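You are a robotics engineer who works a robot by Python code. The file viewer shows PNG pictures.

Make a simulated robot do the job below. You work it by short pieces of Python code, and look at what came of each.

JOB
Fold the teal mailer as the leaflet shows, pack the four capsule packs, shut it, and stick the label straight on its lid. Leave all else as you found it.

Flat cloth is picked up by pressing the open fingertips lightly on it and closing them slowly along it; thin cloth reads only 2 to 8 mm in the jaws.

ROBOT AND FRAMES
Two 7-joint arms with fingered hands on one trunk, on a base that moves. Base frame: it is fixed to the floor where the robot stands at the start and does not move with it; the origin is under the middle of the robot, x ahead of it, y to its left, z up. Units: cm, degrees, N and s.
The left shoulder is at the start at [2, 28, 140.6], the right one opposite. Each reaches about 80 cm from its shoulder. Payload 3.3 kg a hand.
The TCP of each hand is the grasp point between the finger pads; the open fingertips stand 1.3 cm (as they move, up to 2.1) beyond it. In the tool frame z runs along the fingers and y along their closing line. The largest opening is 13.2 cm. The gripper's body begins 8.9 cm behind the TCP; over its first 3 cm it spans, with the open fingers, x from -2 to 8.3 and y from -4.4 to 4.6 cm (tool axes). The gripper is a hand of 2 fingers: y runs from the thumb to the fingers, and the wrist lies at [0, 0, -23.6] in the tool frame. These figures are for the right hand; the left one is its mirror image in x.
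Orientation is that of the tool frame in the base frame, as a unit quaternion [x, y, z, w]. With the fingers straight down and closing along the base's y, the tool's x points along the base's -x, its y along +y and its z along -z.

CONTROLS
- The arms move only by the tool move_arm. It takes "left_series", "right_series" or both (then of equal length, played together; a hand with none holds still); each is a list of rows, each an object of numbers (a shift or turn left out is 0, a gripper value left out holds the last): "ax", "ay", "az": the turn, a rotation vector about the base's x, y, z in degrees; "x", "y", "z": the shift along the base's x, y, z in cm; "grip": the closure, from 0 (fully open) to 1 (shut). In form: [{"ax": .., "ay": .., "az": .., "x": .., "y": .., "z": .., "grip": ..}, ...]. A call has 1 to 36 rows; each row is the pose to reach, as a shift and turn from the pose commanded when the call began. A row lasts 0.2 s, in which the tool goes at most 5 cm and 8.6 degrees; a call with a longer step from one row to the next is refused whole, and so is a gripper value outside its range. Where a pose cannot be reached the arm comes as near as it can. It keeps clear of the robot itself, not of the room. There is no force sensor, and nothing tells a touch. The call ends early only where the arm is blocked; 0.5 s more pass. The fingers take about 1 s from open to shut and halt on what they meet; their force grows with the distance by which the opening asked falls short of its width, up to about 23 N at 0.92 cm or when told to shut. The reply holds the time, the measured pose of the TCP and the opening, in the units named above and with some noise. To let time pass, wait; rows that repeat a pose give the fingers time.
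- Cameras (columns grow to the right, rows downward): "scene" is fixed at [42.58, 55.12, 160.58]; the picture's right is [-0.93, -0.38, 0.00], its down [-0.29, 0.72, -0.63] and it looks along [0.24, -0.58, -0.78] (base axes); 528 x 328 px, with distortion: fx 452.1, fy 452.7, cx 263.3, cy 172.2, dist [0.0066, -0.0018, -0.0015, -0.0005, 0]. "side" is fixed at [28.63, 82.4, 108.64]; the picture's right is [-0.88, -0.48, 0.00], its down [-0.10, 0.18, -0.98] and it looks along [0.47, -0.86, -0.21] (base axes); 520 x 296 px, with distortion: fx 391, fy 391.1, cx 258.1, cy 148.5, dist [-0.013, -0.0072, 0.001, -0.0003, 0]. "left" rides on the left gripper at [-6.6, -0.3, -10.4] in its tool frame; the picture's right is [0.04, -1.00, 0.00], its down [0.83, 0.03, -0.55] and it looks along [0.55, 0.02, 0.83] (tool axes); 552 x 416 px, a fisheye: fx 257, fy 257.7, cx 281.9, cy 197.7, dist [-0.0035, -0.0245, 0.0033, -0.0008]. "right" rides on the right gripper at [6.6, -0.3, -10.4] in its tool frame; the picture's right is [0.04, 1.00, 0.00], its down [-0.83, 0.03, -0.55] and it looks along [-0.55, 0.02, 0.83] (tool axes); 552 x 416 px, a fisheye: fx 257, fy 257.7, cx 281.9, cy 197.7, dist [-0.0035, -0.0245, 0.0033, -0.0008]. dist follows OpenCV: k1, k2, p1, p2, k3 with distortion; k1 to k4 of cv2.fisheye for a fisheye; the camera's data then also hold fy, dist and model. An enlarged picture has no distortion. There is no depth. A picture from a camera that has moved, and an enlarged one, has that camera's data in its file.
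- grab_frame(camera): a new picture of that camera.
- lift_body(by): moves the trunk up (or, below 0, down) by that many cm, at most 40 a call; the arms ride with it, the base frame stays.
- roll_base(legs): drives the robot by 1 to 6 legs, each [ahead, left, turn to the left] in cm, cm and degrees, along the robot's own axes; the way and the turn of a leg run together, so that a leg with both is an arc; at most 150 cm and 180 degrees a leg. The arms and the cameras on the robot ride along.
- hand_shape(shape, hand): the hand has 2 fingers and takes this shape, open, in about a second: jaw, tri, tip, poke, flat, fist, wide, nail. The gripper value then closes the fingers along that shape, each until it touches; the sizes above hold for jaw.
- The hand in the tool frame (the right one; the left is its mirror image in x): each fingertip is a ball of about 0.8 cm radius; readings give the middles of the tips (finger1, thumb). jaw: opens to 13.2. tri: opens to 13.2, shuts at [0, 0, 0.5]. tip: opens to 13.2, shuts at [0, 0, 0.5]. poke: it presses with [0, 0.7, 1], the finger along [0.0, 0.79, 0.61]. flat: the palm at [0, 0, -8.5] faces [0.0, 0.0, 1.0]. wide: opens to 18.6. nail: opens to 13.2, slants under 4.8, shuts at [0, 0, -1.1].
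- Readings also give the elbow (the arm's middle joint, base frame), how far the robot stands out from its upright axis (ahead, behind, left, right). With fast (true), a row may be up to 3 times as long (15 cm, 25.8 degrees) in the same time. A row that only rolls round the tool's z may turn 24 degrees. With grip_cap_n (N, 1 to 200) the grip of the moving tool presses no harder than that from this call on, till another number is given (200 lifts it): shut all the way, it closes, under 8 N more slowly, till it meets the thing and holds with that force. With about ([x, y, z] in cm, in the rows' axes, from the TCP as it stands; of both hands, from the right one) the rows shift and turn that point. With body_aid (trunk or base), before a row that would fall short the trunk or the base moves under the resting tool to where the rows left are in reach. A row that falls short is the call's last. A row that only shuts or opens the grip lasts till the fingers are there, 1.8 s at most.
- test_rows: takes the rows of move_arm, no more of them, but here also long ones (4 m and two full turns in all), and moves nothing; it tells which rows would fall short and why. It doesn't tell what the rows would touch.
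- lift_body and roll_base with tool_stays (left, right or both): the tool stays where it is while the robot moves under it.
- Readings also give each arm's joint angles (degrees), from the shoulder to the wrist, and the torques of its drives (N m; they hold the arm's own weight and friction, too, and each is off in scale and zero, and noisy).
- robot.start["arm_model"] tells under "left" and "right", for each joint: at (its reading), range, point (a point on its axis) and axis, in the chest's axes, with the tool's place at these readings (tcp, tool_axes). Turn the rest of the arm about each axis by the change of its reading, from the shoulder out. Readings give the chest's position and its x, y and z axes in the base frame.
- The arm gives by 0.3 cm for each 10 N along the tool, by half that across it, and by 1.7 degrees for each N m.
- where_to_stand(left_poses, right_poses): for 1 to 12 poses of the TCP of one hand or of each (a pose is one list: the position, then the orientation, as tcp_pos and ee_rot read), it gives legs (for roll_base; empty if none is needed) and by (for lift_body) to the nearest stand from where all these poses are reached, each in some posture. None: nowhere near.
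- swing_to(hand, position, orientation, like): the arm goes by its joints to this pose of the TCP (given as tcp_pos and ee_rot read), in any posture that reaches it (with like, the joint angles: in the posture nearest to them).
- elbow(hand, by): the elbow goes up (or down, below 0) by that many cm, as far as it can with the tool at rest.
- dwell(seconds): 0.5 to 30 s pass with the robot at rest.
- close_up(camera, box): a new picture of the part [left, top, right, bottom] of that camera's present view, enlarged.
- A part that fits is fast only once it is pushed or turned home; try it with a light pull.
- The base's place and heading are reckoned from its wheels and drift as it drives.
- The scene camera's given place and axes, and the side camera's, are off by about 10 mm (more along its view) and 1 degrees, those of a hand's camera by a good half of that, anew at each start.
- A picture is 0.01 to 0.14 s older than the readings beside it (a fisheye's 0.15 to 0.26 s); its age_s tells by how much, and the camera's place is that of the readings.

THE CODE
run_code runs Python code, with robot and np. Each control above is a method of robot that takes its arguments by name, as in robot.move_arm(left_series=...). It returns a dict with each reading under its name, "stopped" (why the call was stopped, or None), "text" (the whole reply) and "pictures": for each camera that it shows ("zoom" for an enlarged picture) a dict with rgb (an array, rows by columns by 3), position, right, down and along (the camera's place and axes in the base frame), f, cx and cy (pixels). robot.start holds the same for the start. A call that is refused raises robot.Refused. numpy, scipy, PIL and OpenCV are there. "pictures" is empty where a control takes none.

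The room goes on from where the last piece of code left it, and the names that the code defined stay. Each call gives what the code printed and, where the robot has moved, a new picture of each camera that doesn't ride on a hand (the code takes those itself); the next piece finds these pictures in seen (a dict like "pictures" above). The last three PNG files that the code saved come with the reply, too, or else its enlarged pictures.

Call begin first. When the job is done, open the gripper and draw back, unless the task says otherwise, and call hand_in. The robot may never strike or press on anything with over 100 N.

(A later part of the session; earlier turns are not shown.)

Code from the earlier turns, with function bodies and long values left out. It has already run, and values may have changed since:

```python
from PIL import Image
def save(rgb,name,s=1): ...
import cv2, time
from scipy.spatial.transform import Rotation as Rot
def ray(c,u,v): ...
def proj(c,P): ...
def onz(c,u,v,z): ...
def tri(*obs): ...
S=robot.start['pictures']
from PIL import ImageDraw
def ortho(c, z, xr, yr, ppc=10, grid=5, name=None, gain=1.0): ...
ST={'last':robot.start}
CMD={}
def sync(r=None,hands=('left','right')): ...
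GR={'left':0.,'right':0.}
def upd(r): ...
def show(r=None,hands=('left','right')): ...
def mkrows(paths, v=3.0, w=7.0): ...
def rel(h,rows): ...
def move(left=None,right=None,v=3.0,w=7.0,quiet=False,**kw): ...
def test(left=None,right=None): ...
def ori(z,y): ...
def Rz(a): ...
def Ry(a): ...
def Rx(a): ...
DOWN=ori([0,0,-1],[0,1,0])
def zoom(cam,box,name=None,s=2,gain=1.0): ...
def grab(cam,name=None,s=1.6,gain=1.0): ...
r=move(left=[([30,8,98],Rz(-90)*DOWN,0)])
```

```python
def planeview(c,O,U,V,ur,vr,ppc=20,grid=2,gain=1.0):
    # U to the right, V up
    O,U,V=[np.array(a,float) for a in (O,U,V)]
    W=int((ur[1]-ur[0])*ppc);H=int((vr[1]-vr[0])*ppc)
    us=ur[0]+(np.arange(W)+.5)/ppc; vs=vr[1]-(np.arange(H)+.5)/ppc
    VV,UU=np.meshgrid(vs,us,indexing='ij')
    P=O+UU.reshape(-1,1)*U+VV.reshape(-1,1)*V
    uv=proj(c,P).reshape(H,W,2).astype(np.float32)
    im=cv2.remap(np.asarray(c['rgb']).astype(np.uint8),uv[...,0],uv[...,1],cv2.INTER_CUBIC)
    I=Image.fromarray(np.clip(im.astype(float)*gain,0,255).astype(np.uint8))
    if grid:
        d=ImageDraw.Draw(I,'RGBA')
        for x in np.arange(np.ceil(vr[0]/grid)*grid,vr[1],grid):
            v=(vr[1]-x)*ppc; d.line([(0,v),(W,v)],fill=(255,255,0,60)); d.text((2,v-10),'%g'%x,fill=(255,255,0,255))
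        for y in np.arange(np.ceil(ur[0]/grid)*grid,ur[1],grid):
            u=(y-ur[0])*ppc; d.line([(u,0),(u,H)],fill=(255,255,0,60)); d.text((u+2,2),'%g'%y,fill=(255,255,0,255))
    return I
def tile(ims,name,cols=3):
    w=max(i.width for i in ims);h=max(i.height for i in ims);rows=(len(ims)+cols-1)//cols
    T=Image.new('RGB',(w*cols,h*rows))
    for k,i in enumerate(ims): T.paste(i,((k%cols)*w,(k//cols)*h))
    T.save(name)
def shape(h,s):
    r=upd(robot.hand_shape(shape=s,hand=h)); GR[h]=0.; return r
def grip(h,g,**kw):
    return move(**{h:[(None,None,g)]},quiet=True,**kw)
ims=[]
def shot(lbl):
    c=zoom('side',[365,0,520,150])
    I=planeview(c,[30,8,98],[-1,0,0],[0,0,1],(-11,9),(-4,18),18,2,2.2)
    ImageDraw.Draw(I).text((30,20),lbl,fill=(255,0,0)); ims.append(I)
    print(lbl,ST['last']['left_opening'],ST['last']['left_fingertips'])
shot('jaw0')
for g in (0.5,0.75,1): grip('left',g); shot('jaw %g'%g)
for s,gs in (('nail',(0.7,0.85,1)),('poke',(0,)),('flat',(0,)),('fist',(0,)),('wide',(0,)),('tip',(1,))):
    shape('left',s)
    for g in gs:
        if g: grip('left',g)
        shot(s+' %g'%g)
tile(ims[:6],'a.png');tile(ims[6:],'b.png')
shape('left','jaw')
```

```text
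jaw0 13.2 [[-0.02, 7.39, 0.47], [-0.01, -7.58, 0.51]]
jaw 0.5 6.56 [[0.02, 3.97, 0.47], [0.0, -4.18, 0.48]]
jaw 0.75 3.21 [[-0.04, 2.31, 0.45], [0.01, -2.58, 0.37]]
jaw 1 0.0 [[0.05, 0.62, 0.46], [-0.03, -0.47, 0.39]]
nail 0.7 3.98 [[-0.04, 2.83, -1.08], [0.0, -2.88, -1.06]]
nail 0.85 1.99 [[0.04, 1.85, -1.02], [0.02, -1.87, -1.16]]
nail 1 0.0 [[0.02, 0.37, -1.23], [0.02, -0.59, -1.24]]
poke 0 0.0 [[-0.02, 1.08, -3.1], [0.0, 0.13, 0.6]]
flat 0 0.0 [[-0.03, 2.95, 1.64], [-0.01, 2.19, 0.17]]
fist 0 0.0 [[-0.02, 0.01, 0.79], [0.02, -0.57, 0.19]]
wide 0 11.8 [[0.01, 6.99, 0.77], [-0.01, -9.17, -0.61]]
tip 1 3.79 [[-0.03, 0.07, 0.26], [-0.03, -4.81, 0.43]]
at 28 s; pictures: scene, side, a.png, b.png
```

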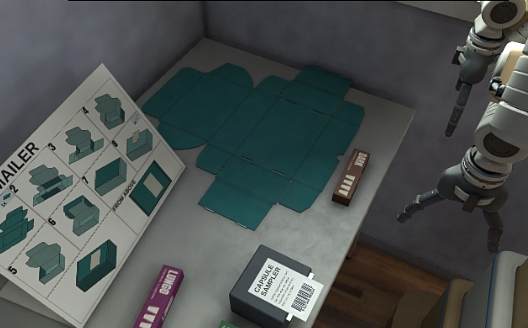

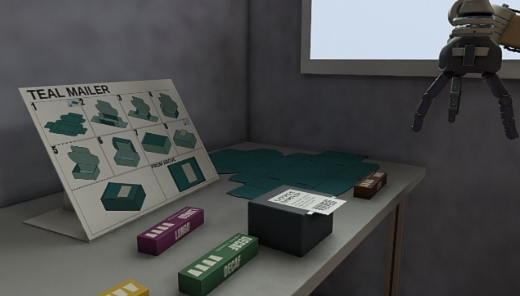

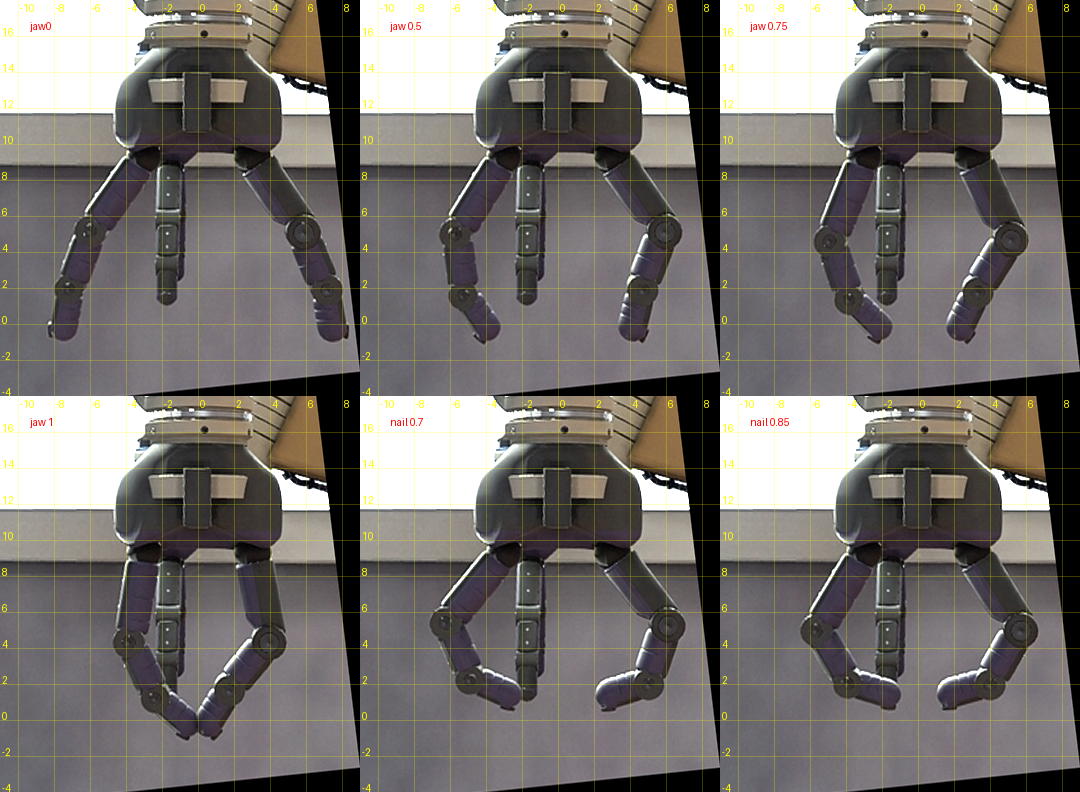

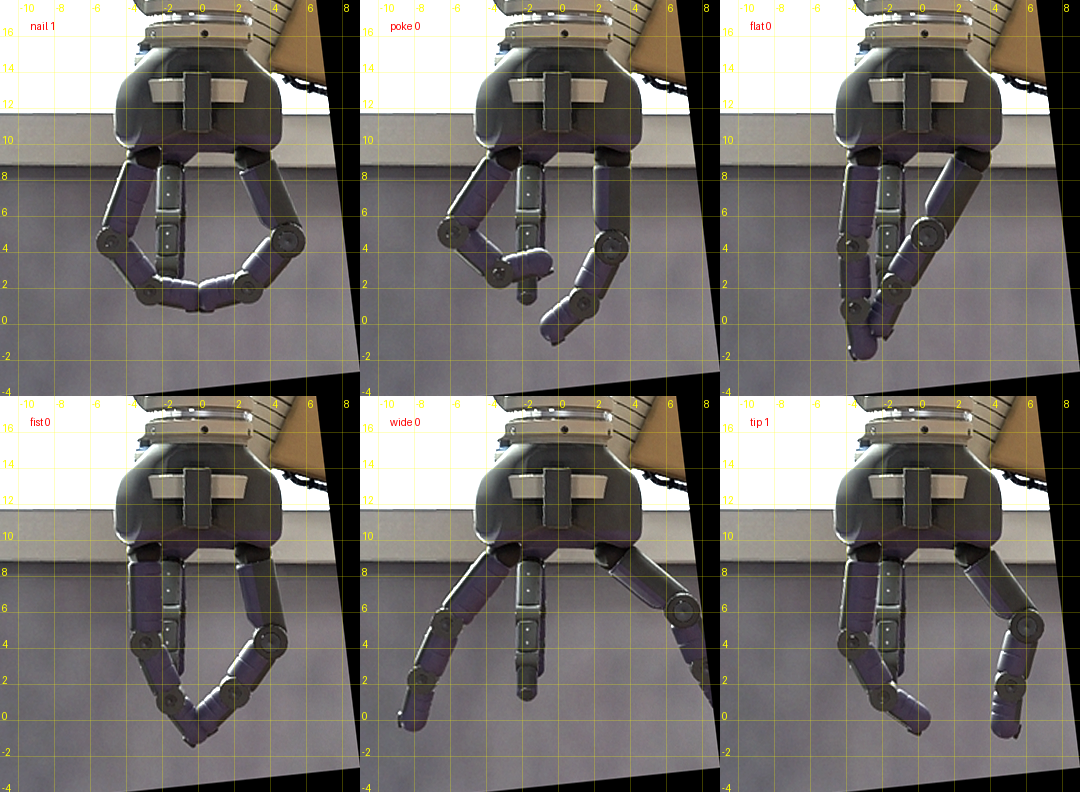

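```python
from scipy.optimize import least_squares
AM=robot.start['arm_model']
def fk(h,q,r=None,full=False):
    r=r or ST['last']; m=AM[h]
    C=np.array(r['chest axes'],float).T; cp=np.array(r['chest position'],float)
    R=np.eye(3);t=np.zeros(3);pts=[]
    for i in range(7):
        p=np.array(m['point'][i]);a=np.array(m['axis'][i]);a=a/np.linalg.norm(a)
        pts.append(cp+C@(R@p+t))
        Ri=Rot.from_rotvec(a*np.radians(q[i]-m['at'][i])).as_matrix()
        t=R@(p-Ri@p)+t; R=R@Ri
    P=cp+C@(R@np.array(m['tcp'])+t); RR=C@R@np.array(m['tool_axes']).T
    return (P,RR,pts) if full else (P,RR)
for h in ('left','right'):
    P,RR,pts=fk(h,ST['last'][h+'_joint angles'],full=True); print(P,ST['last'][h+'_tcp_pos'],Rot.from_matrix(RR).as_quat(),pts[3])
def iks(h,p,R,n=12,r=None,seed=0,q0=None):
    rg=np.array(AM[h]['range']); rs=np.random.RandomState(seed); sols=[]
    Rm=R.as_matrix()
    def f(q):
        P,RR=fk(h,q,r); return np.r_[P-p,20*Rot.from_matrix(RR@Rm.T).as_rotvec()]
    for k in range(n):
        s=rg[:,0]+(rg[:,1]-rg[:,0])*(0.1+0.8*rs.rand(7)) if (q0 is None or k>0) else np.clip(q0,rg[:,0]+3.1,rg[:,1]-3.1)
        o=least_squares(f,s,bounds=(rg[:,0]+3,rg[:,1]-3),max_nfev=60)
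        if np.linalg.norm(o.fun)<0.1:
            sols.append((o.x,fk(h,o.x,r,True)[2][3],np.minimum(o.x-rg[:,0],rg[:,1]-o.x).min()))
    return sols
print(robot.dwell(seconds=1)['left_fingertips'])
r=move(left=[([33,18,112],DOWN,0)],right=[([38,-22,108],Ry(-25)*DOWN,0)])
r=upd(robot.lift_body(by=-12)); sync(); show(); print(r['text'][-420:])
```

```text
[29.62  8.28 98.48] [30.06, 8.09, 98.13] [ 0.71  0.71  0.   -0.  ] [ 30.99  24.88 140.06]
[ 32.41 -24.26  97.08] [32.81, -24.43, 96.85] [-0.  1. -0.  0.] [  6.9  -26.37 112.08]
[[-0.06, 7.41, 0.52], [0.0, -7.4, 0.52]]
left tcp [ 33.08  18.14 112.12] err [0.08 0.14 0.12] rerr 0.3 open 13.12 elb [ 28.26  37.43 148.95] q [111, 23, -111, 118, -70, 10, -87]
right tcp [ 38.01 -21.99 108.08] err [0.01 0.01 0.08] rerr 0.2 open 13.21 elb [  8.13 -27.37 111.53] q [7, 0, -12, 131, -8, -114, -71]
left tcp [ 32.84  18.12 100.3 ] err [0. 0. 0.] rerr 0.0 open 13.12 elb [ 29.53  38.03 132.81] q [100, 26, -97, 118, -84, 6, -88]
right tcp [ 37.79 -21.94  96.17] err [0. 0. 0.] rerr 0.0 open 13.21 elb [  8.33 -28.28  99.95] q [7, 2, -13, 132, -6, -113, -71]
-7.39, 0.59]]
right_joint angles: [7.1, 1.8, -13.4, 131.6, -6.2, -113.2, -70.9]
right_joint torques: [6.02, -0.56, 0.22, 3.52, 0.0, 0.43, 0.03]
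right_elbow: [8.33, -28.28, 99.95]
trunk travel left (down, up): [-56.7, 19.4]
robot x, y, heading: [0.23, 0.17, -0.3]
stands out: [42.0, 28.0, 43.9, 33.9]
chest position: [0.55, 0.18, 128.51]
chest axes: [[0.9999, 0.0, -0.0113], [0.0, 1.0, -0.0002], [0.0113, 0.0002, 0.9999]]
at 35 s; pictures: scene, side
```

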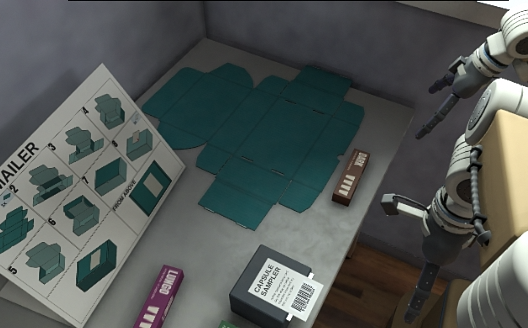

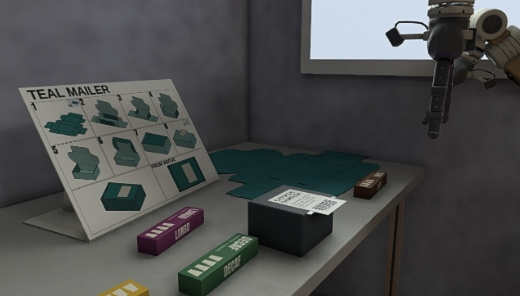

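```python
RF=Rz(180)*DOWN   # right hand, camera on the far side
r=move(left=[([58,38,104],Ry(-40)*DOWN,0)],right=[([45,-20,102],Ry(-30)*DOWN,0)])
print(r['text'][r['text'].find('joints allow')-8:][:120])
cL1=grab('left','a.png')
test(right=[([47,-20,102],Ry(-35)*Rz(90)*DOWN,0),([52,-20,102],Ry(-40)*RF,0)])
test(right=[([47,-20,102],Ry(-35)*Rz(-90)*DOWN,0),([52,-20,102],Ry(-40)*RF,0)])
```

```text
left tcp [ 58.26  38.08 103.95] err [ 0.26  0.08 -0.05] rerr 0.2 open 13.12 elb [ 21.73  49.18 133.17] q [106, 51, -117, 92, -44, -16, -142]
right tcp [ 45.17 -19.99 102.13] err [0.17 0.01 0.13] rerr 0.2 open 13.21 elb [ 16.07 -26.8  103.02] q [23, -1, -14, 121, -7, -115, -69]
2]
left joints allow a turn about the tool's z of: [40.0, -340.0]
right joints allow a turn about the tool's z of: [250.
right hand would fall short: row 2 (row 2: the arm would meet the robot's body; short by 3.2 cm and 58.0 degrees; another posture of the arm reaches the last pose; with body_aid the robot looks for a place from which the rows are in reach)
right fingertips at the last pose, as now bent (base frame): [[52.5, -27.4, 101.6], [52.5, -12.6, 101.6]]
every row is in reach
right fingertips at the last pose, as now bent (base frame): [[52.5, -27.4, 101.6], [52.5, -12.6, 101.6]]
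at 38 s; pictures: scene, side, a.png
```

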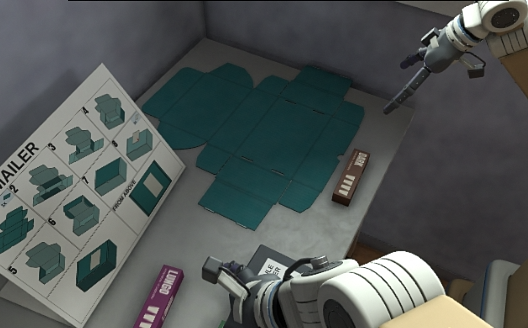

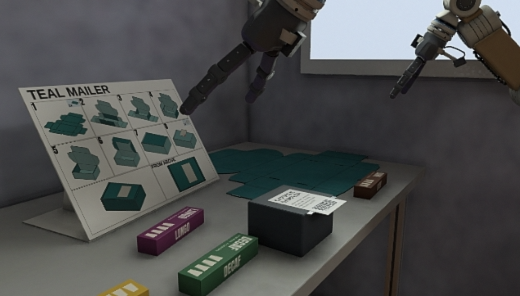

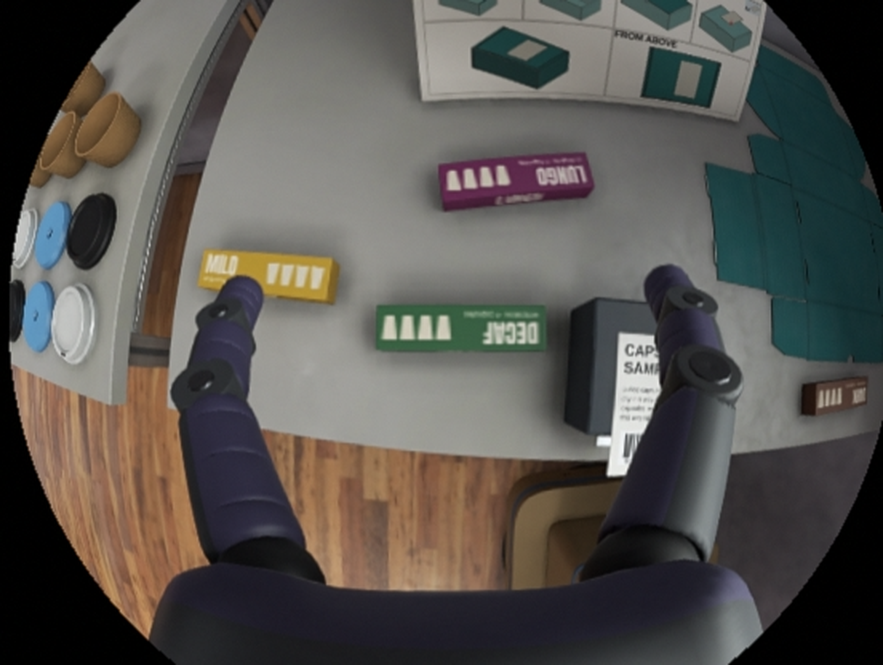

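```python
zL1=zoom('left',[240,0,500,130],'c.png')
r=move(right=[([47,-20,102],Ry(-35)*Rz(-90)*DOWN,0),([56,-20,102],Ry(-45)*RF,0)])
robot.dwell(seconds=0.5)
cR1=grab('right','a.png')
ortho(cR1,78.3,(35,110),(-55,25),13,name='b.png',gain=1.5)
```

```text
right tcp [ 56.06 -19.99 101.98] err [ 0.06  0.01 -0.02] rerr 0.5 open 13.21 elb [ 19.54 -29.25 105.24] q [32, 5, -31, 102, 41, -87, 80]
at 46 s; pictures: scene, side, c.png, a.png, b.png
```

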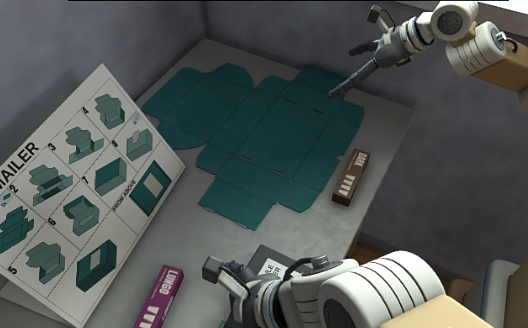

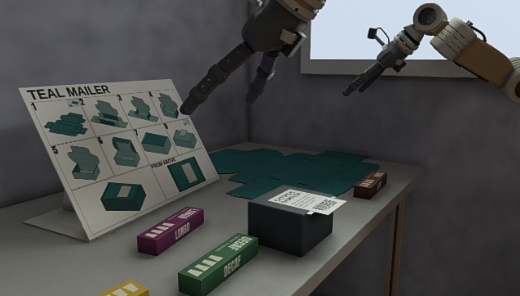

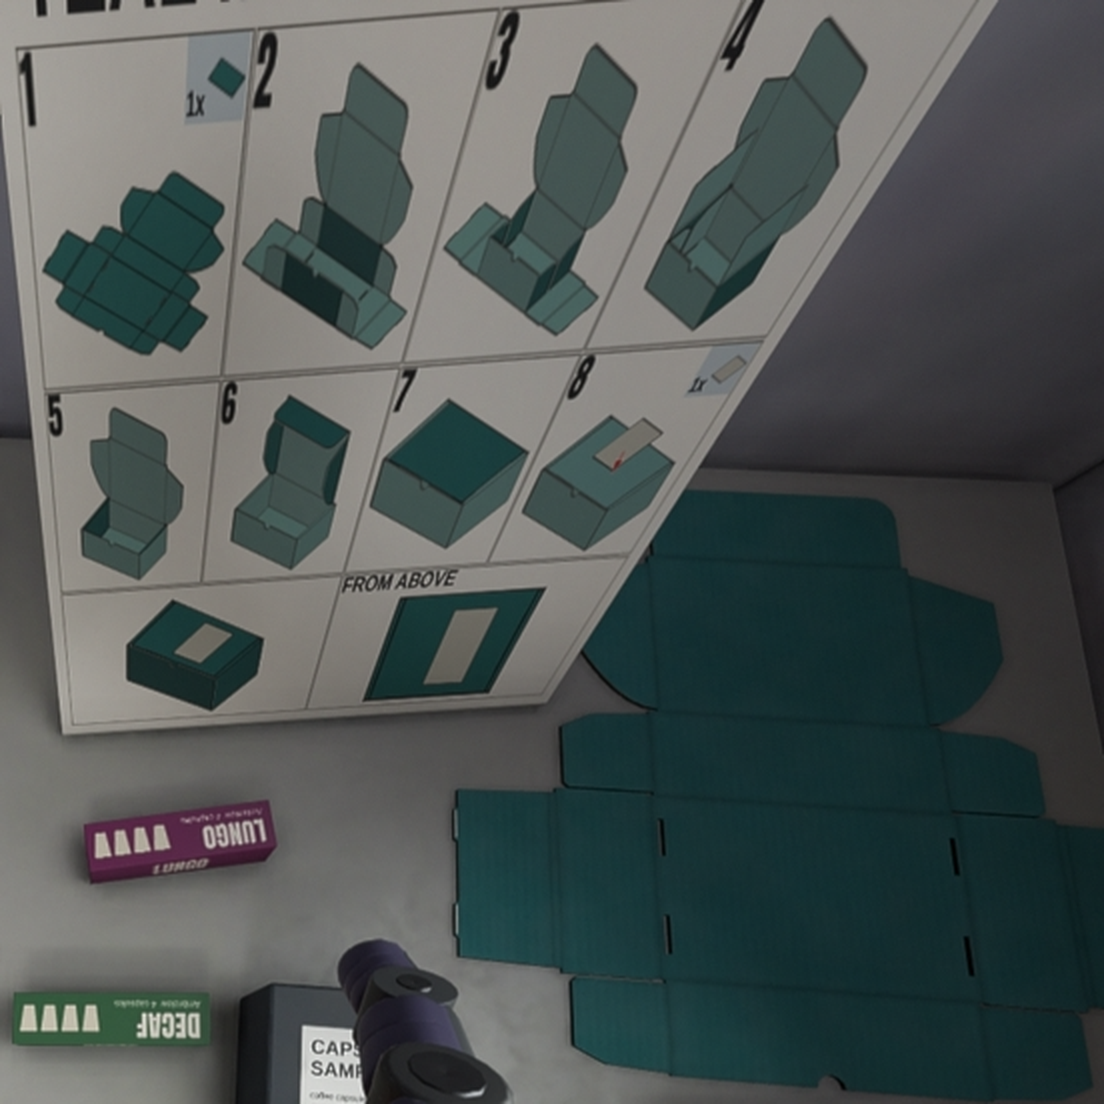

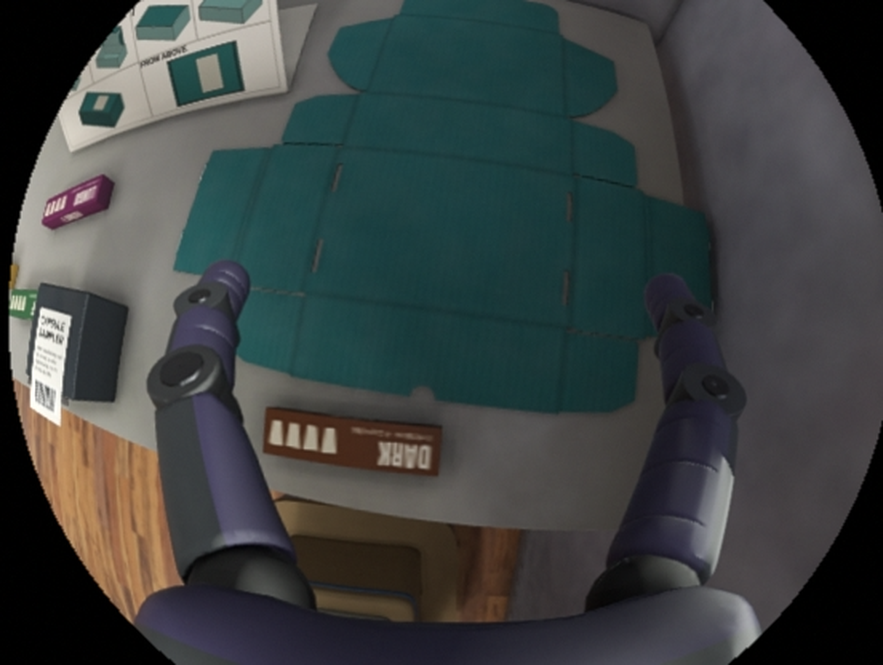

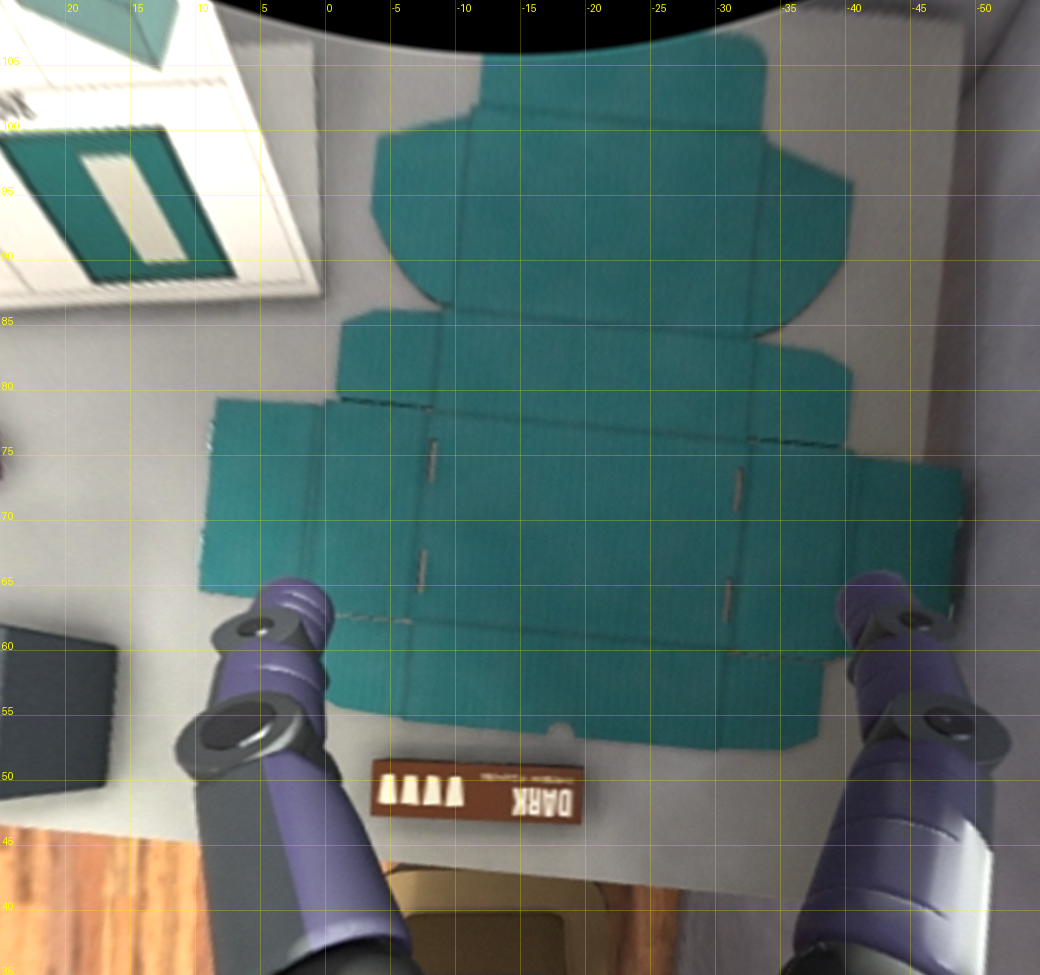

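```python
def pose(h,r=None):
    r=r or ST['last']; return np.array(r[h+'_tcp_pos'],float),Rot.from_quat(r[h+'_ee_rot'])
def look(cam,P,half):
    # enlarged picture around point P, half-width in px of the plain picture
    r=robot.grab_frame(camera=cam); c=r['pictures'][cam]
    u,v=proj(c,P)[0]; H,W=c['rgb'].shape[:2]
    box=[max(0,u-half),max(0,v-half),min(W,u+half),min(H,v+half)]
    z=robot.close_up(camera=cam,box=[int(b) for b in box])['pictures']['zoom']
    return c,z
views=[]
def rec(h):
    r=upd(robot.dwell(seconds=0.6))
    c,z=look(h,[69,-20,78.3],140)
    views.append(dict(cam=h,c=c,z=z,pose=pose(h,r),tips=r[h+'_fingertips']))
rec('right')
for p,R in [([58,-12,93],Ry(-55)*RF),([52,-22,110],Rz(15)*Ry(-50)*RF),([60,-20,96],Ry(-40)*Rz(60)*RF),([56,-18,95],Ry(-25)*Rz(110)*RF),([52,-18,92],Ry(-12)*Rz(175)*RF)]:
    t=robot.test_rows(right_series=rel('right',[(np.array(p,float),R,0)]))
    if 'every row' not in t['text']: print('skip',p,t['text'][:150]); continue
    move(right=[(p,R,0)]); rec('right')
move(right=[([40,-26,100],Ry(-25)*DOWN,0)])
for p,R in [([58,8,102],Rz(-35)*Ry(-50)*DOWN),([60,-8,100],Rz(-25)*Ry(-50)*DOWN),([58,-8,94],Rz(-45)*Ry(-55)*DOWN),([58,-6,98],Rz(-30)*Ry(-35)*Rz(60)*DOWN),([56,-5,96],Rz(-30)*Ry(-20)*Rz(130)*DOWN),([54,-3,96],Rz(-30)*Ry(-15)*Rz(180)*DOWN)]:
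    t=robot.test_rows(left_series=rel('left',[(np.array(p,float),R,0)]))
    if 'every row' not in t['text']: print('skip',p,t['text'][:150]); continue
    move(left=[(p,R,0)]); rec('left')
tile([Image.fromarray(v['z']['rgb']).resize((360,360)) for v in views],'a.png',4)
```

```text
right tcp [ 58.3  -11.97  92.9 ] err [ 0.3   0.03 -0.1 ] rerr 0.4 open 13.21 elb [ 15.1  -23.14 103.29] q [22, -7, -33, 81, 36, -50, 87]
right tcp [ 52.15 -22.08 109.81] err [ 0.15 -0.08 -0.19] rerr 0.5 open 13.21 elb [ 18.13 -23.22 104.21] q [28, -10, 0, 122, 16, -101, 60]
right tcp [ 60.2  -20.02  96.03] err [ 0.2  -0.02  0.03] rerr 0.4 open 13.21 elb [ 19.97 -27.68 105.52] q [34, 1, -18, 84, 4, -77, 44]
right tcp [ 56.23 -17.97  95.08] err [0.23 0.03 0.08] rerr 0.7 open 13.21 elb [ 22.26 -25.9  107.36] q [38, -4, -10, 80, -23, -93, 13]
right tcp [ 52.31 -17.92  92.08] err [0.31 0.08 0.08] rerr 0.7 open 13.21 elb [ 23.38 -23.96 108.85] q [42, -9, 4, 69, -52, -103, -33]
right tcp [ 43.92 -23.47  97.46] err [ 3.92  2.53 -2.54] rerr 4.3 open 13.21 elb [ 15.05 -28.07 102.27] q [21, 1, -10, 116, 0, -115, -79]
left tcp [ 58.22   8.04 101.7 ] err [ 0.22  0.04 -0.3 ] rerr 0.6 open 13.12 elb [ 29.83  37.56 129.94] q [96, 24, -116, 90, -22, -20, -155]
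left tcp [60.3  -8.19 99.97] err [ 0.3  -0.19 -0.03] rerr 0.3 open 13.12 elb [ 29.85  19.12 126.29] q [88, -13, -110, 52, -34, -23, -143]
left tcp [58.1  -8.1  93.87] err [ 0.1  -0.1  -0.13] rerr 0.3 open 13.12 elb [ 30.46  23.68 122.42] q [81, -3, -123, 58, -6, -12, -160]
left tcp [58.22 -5.9  97.86] err [ 0.22  0.1  -0.14] rerr 0.3 open 13.12 elb [ 29.6   18.15 125.15] q [83, -14, -88, 36, -52, -18, -108]
skip [56, -5, 96] left hand would fall short: row 1 (row 1: the arm would meet the robot's body; short by 2.7 cm and 64.0 degrees; no clear posture reaches the last pos
skip [54, -3, 96] left hand would fall short: row 1 (row 1: the arm would meet the robot's body; short by 4.2 cm and 94.0 degrees; no clear posture reaches the last pos
at 75 s; pictures: scene, side, a.png
```

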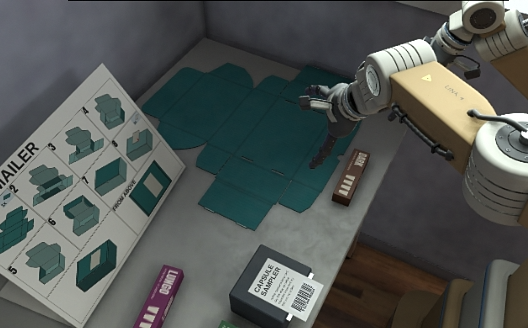

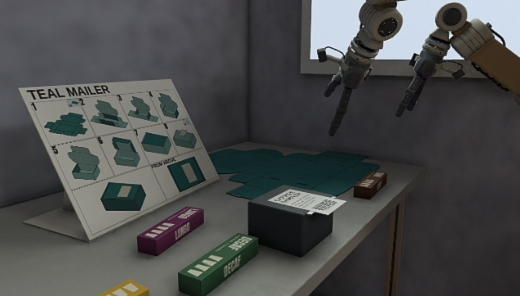

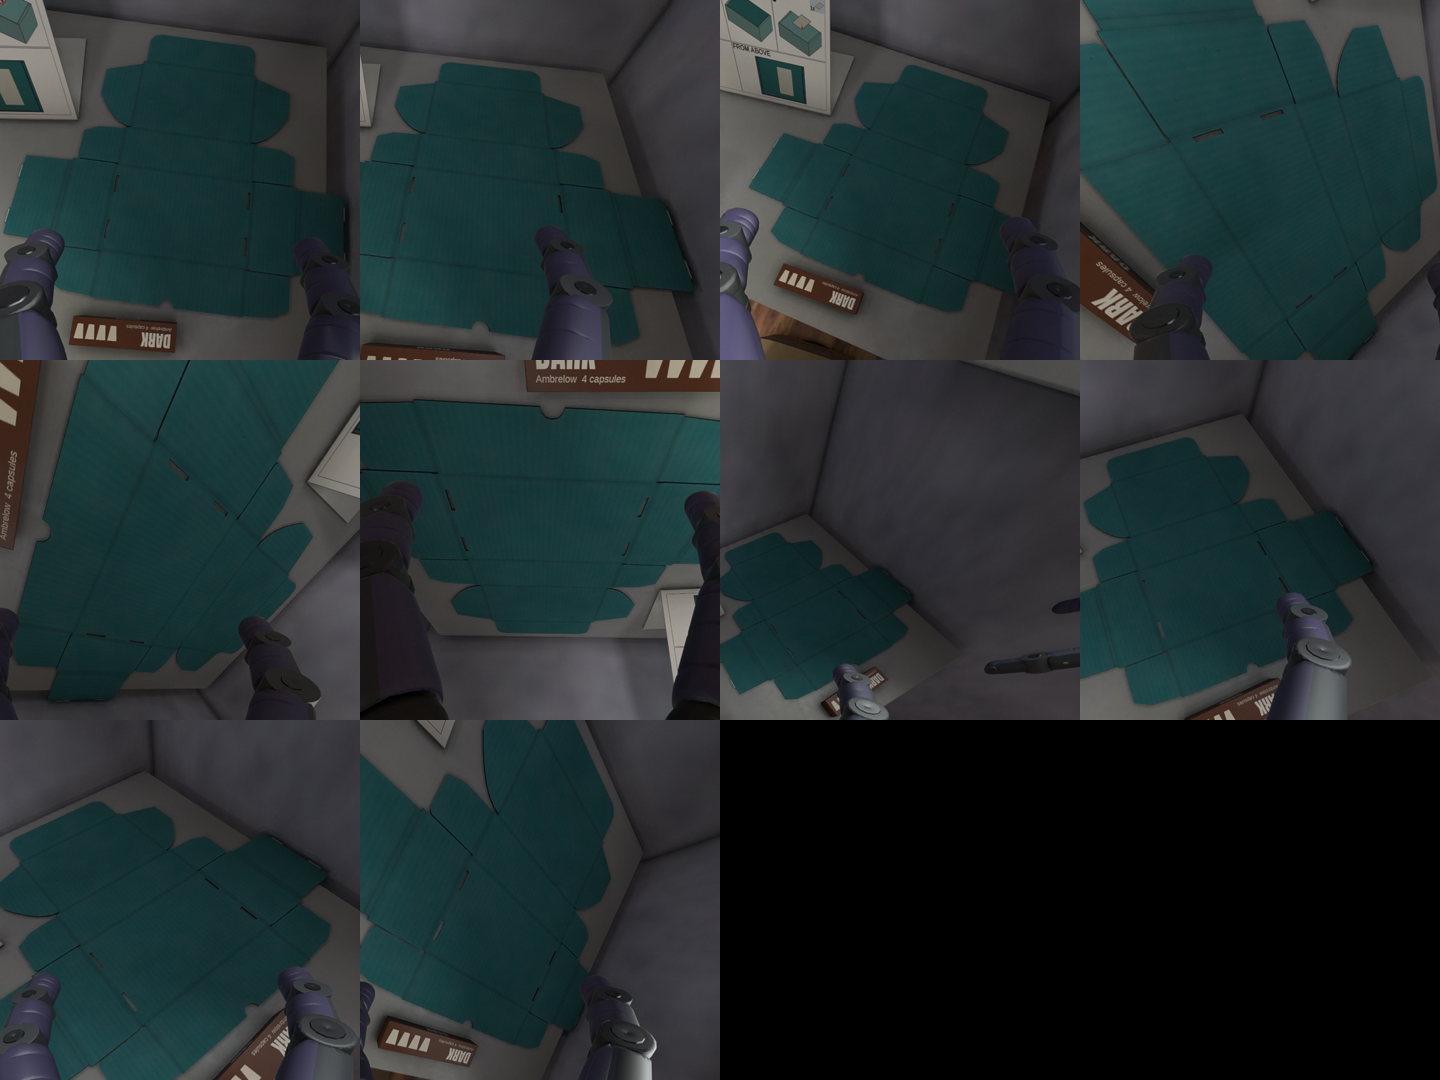

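```python
sync(hands=['right'])
zs=zoom('scene',[135,55,375,240]); zsd=zoom('side',[205,135,395,215])
views.append(dict(cam='scene',z=zs,c=S['scene'])); 
def teal(I):
    a=np.asarray(I).astype(np.float32); return np.clip((a[...,1]-a[...,0])/(a[...,1]+a[...,0]+6),0,0.4)
XR,YR,PP=(45,112),(-55,15),14
ref=ortho(views[0]['z'],78.3,XR,YR,PP,grid=0)
ortho(views[0]['z'],78.3,XR,YR,PP,grid=5,name='a.png',gain=1.8)
ortho(zs,78.3,XR,YR,PP,grid=5,name='b.png',gain=1.8)
```

```text
at 75 s; pictures: a.png, b.png
```

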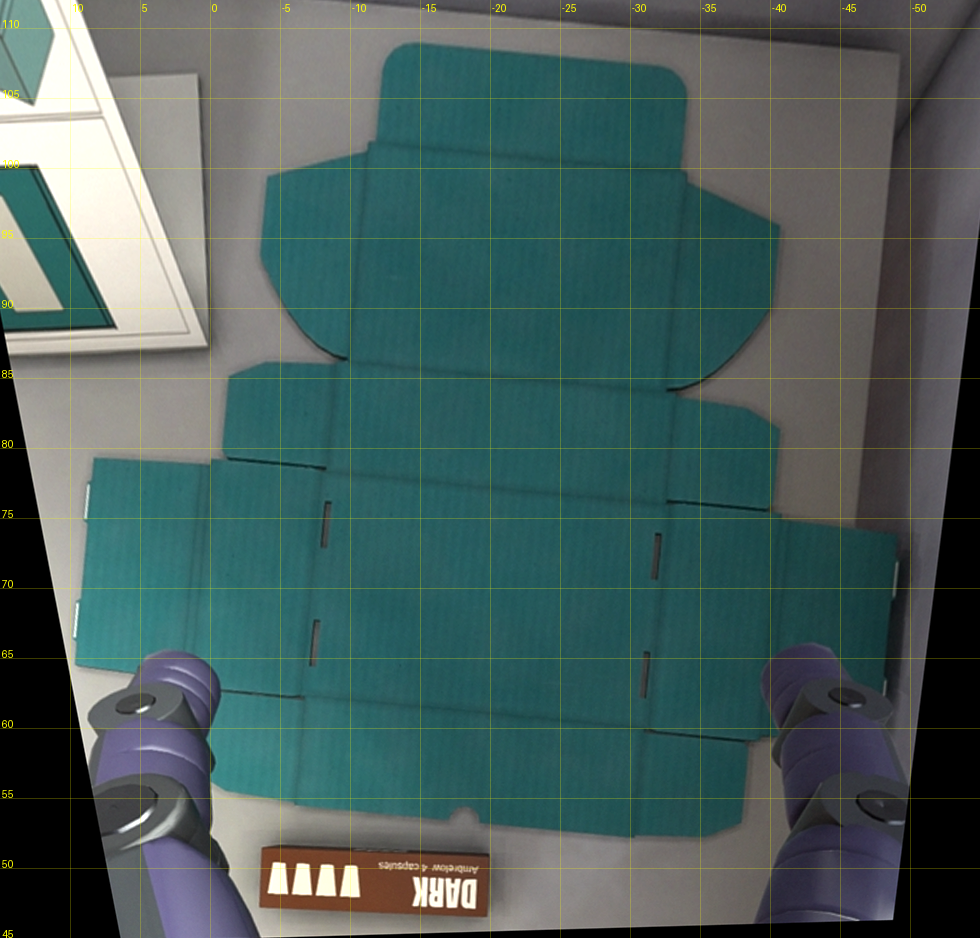

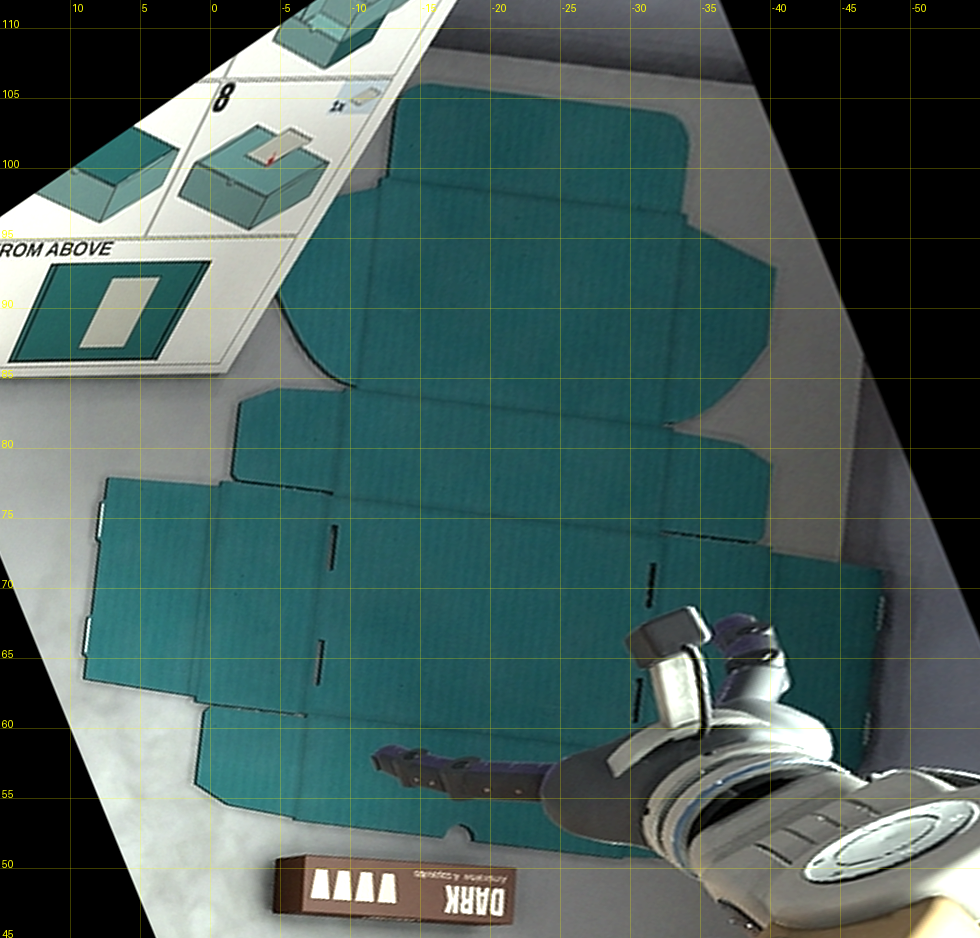

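```python
feats=[(326,524),(315,643),(656,556),(645,674),(465,812),(94,459),(76,664),(268,177),(369,143),(229,378),(780,226),(780,430),(742,822),(392,55),(678,78),(688,180),(340,360),(675,392)]
def px2xy(u,v): return np.array([XR[1]-(v+.5)/PP,YR[1]-(u+.5)/PP])
TR=cv2.GaussianBlur(teal(ref),(0,0),1.2)
CAL={'left':np.zeros(6),'right':np.zeros(6),'scene':np.zeros(6),'side':np.zeros(6)}
def fix(c,cam,toolR=None,par=None):
    # correction: shift in the tool (or base) frame, small turn about the camera
    par=CAL[cam] if par is None else par
    T=toolR.as_matrix() if toolR is not None else np.eye(3)
    dR=Rot.from_rotvec(T@np.radians(par[3:])).as_matrix()
    d=dict(c); d['position']=np.array(c['position'])+T@par[:3]
    for k in ('right','down','along'): d[k]=dR@np.array(c[k])
    return d
def gather(zp,F):
    obs=[]
    for i,vw in enumerate(views):
        tr=vw['pose'][1] if 'pose' in vw else None
        c=fix(vw['z'],vw['cam'],tr)
        T=cv2.GaussianBlur(teal(ortho(c,zp,XR,YR,PP,grid=0)),(0,0),1.2)
        for j,(u,v) in enumerate(feats):
            h=30; s=45 if F is None else 12
            uu,vv=(u,v) if F is None else (int(round((YR[1]-F[j,1])*PP-.5)),int(round((XR[1]-F[j,0])*PP-.5)))
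            if uu-h-s<0 or vv-h-s<0 or uu+h+s>=T.shape[1] or vv+h+s>=T.shape[0]: continue
            m=cv2.matchTemplate(T[vv-h-s:vv+h+s+1,uu-h-s:uu+h+s+1],TR[v-h:v+h+1,u-h:u+h+1],cv2.TM_CCOEFF_NORMED)
            _,mx,_,(a,b)=cv2.minMaxLoc(m)
            if mx<(0.75 if j<4 else 0.93) or a in(0,2*s) or b in (0,2*s): continue
            da=0.5*(m[b,a-1]-m[b,a+1])/(m[b,a-1]-2*m[b,a]+m[b,a+1]); db=0.5*(m[b-1,a]-m[b+1,a])/(m[b-1,a]-2*m[b,a]+m[b+1,a])
            xy=px2xy(uu-s+a+da,vv-s+b+db); uv=proj(c,[xy[0],xy[1],zp])[0]
            if 8<uv[0]<c['rgb'].shape[1]-8 and 8<uv[1]<c['rgb'].shape[0]-8: obs.append((i,j,uv))
    return obs
cams=['left','right','scene']
def solve(obs,F0,zp):
    def un(x): return {c:x[6*k:6*k+6] for k,c in enumerate(cams)},x[18],x[19:].reshape(-1,2)
    def f(x):
        P,z,F=un(x); cs=[fix(vw['z'],vw['cam'],vw['pose'][1] if 'pose' in vw else None,P[vw['cam']]) for vw in views]
        res=[(onz(cs[i],*uv,z)[:2]-F[j])/0.1 for i,j,uv in obs]
        return np.r_[np.ravel(res),P['left']/0.6,P['right']/0.6,P['scene']/1.0,(F-F0).ravel()/10]
    o=least_squares(f,np.r_[CAL['left'],CAL['right'],CAL['scene'],zp,F0.ravel()],loss='soft_l1',max_nfev=30)
    P,z,F=un(o.x); e=o.fun[:2*len(obs)].reshape(-1,2)*0.1
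    print(len(obs),'z',z,P); print([ (i,sum(1 for o_ in obs if o_[0]==i),round(float(np.median(np.linalg.norm(e[[k for k,o_ in enumerate(obs) if o_[0]==i]],axis=1))),2)) for i in sorted(set(o_[0] for o_ in obs))])
    CAL.update({k:v.copy() for k,v in P.items()}); return z,F
F0=np.array([px2xy(*f) for f in feats])
zp,F=solve(gather(78.3,None),F0,78.3)
zp,F=solve(gather(zp,F),F,zp)
print(F)
```

```text
148 z 78.31598466191282 {'left': array([ 0.22,  0.06, -0.3 , -0.13, -0.46, -0.75]), 'right': array([-0.52,  0.06,  0.16, -0.26, -0.12,  0.14]), 'scene': array([-0.24,  0.87, -0.01, -0.66,  0.02,  0.98])}
[(0, 15, 0.05), (1, 12, 0.08), (2, 17, 0.04), (3, 11, 0.11), (4, 15, 0.09), (5, 14, 0.17), (6, 12, 0.24), (7, 14, 0.11), (8, 14, 0.12), (9, 12, 0.19), (10, 12, 0.07)]
138 z 78.14294265716411 {'left': array([ 0.26,  0.13, -0.3 , -0.15, -0.55, -0.77]), 'right': array([-0.4 ,  0.1 ,  0.21, -0.23, -0.26,  0.21]), 'scene': array([-0.05,  0.88,  0.78, -0.3 ,  0.1 ,  0.86])}
[(0, 14, 0.03), (1, 12, 0.13), (2, 15, 0.11), (3, 11, 0.08), (4, 13, 0.05), (5, 13, 0.08), (6, 12, 0.11), (7, 12, 0.08), (8, 12, 0.05), (9, 12, 0.15), (10, 12, 0.05)]
[[ 74.1   -8.67]
 [ 65.72  -7.83]
 [ 71.7  -31.96]
 [ 63.39 -31.14]
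 [ 53.67 -18.36]
 [ 78.75   7.68]
 [ 64.33   9.07]
 [ 98.48  -4.76]
 [100.87 -11.89]
 [ 84.41  -1.9 ]
 [ 94.86 -40.82]
 [ 82.77 -41.9 ]
 [ 53.8  -40.84]
 [108.04 -13.04]
 [105.25 -33.68]
 [ 98.09 -34.36]
 [ 85.66  -9.75]
 [ 83.26 -33.36]]
at 75 s; pictures: none, as the robot has not moved
```

```python
def vfix(vw,k='z'): return fix(vw[k],vw['cam'],vw['pose'][1] if 'pose' in vw else None)
ZB=78.15
O0=np.r_[F[:4].mean(0),ZB]; TH0=-5.8
ex0=Rz(TH0).apply([1,0,0]); ey0=Rz(TH0).apply([0,1,0])
planeview(vfix(views[2]),O0,-ey0,ex0,(-31,3),(-18,12),34,1,2.0).save('a.png')
planeview(vfix(views[0]),O0,-ey0,ex0,(-22,22),(6,41),26,1,2.0).save('b.png')
planeview(vfix(views[1]),O0,-ey0,ex0,(-3,31),(-18,12),34,1,2.0).save('c.png')
```

```text
at 75 s; pictures: a.png, b.png, c.png
```

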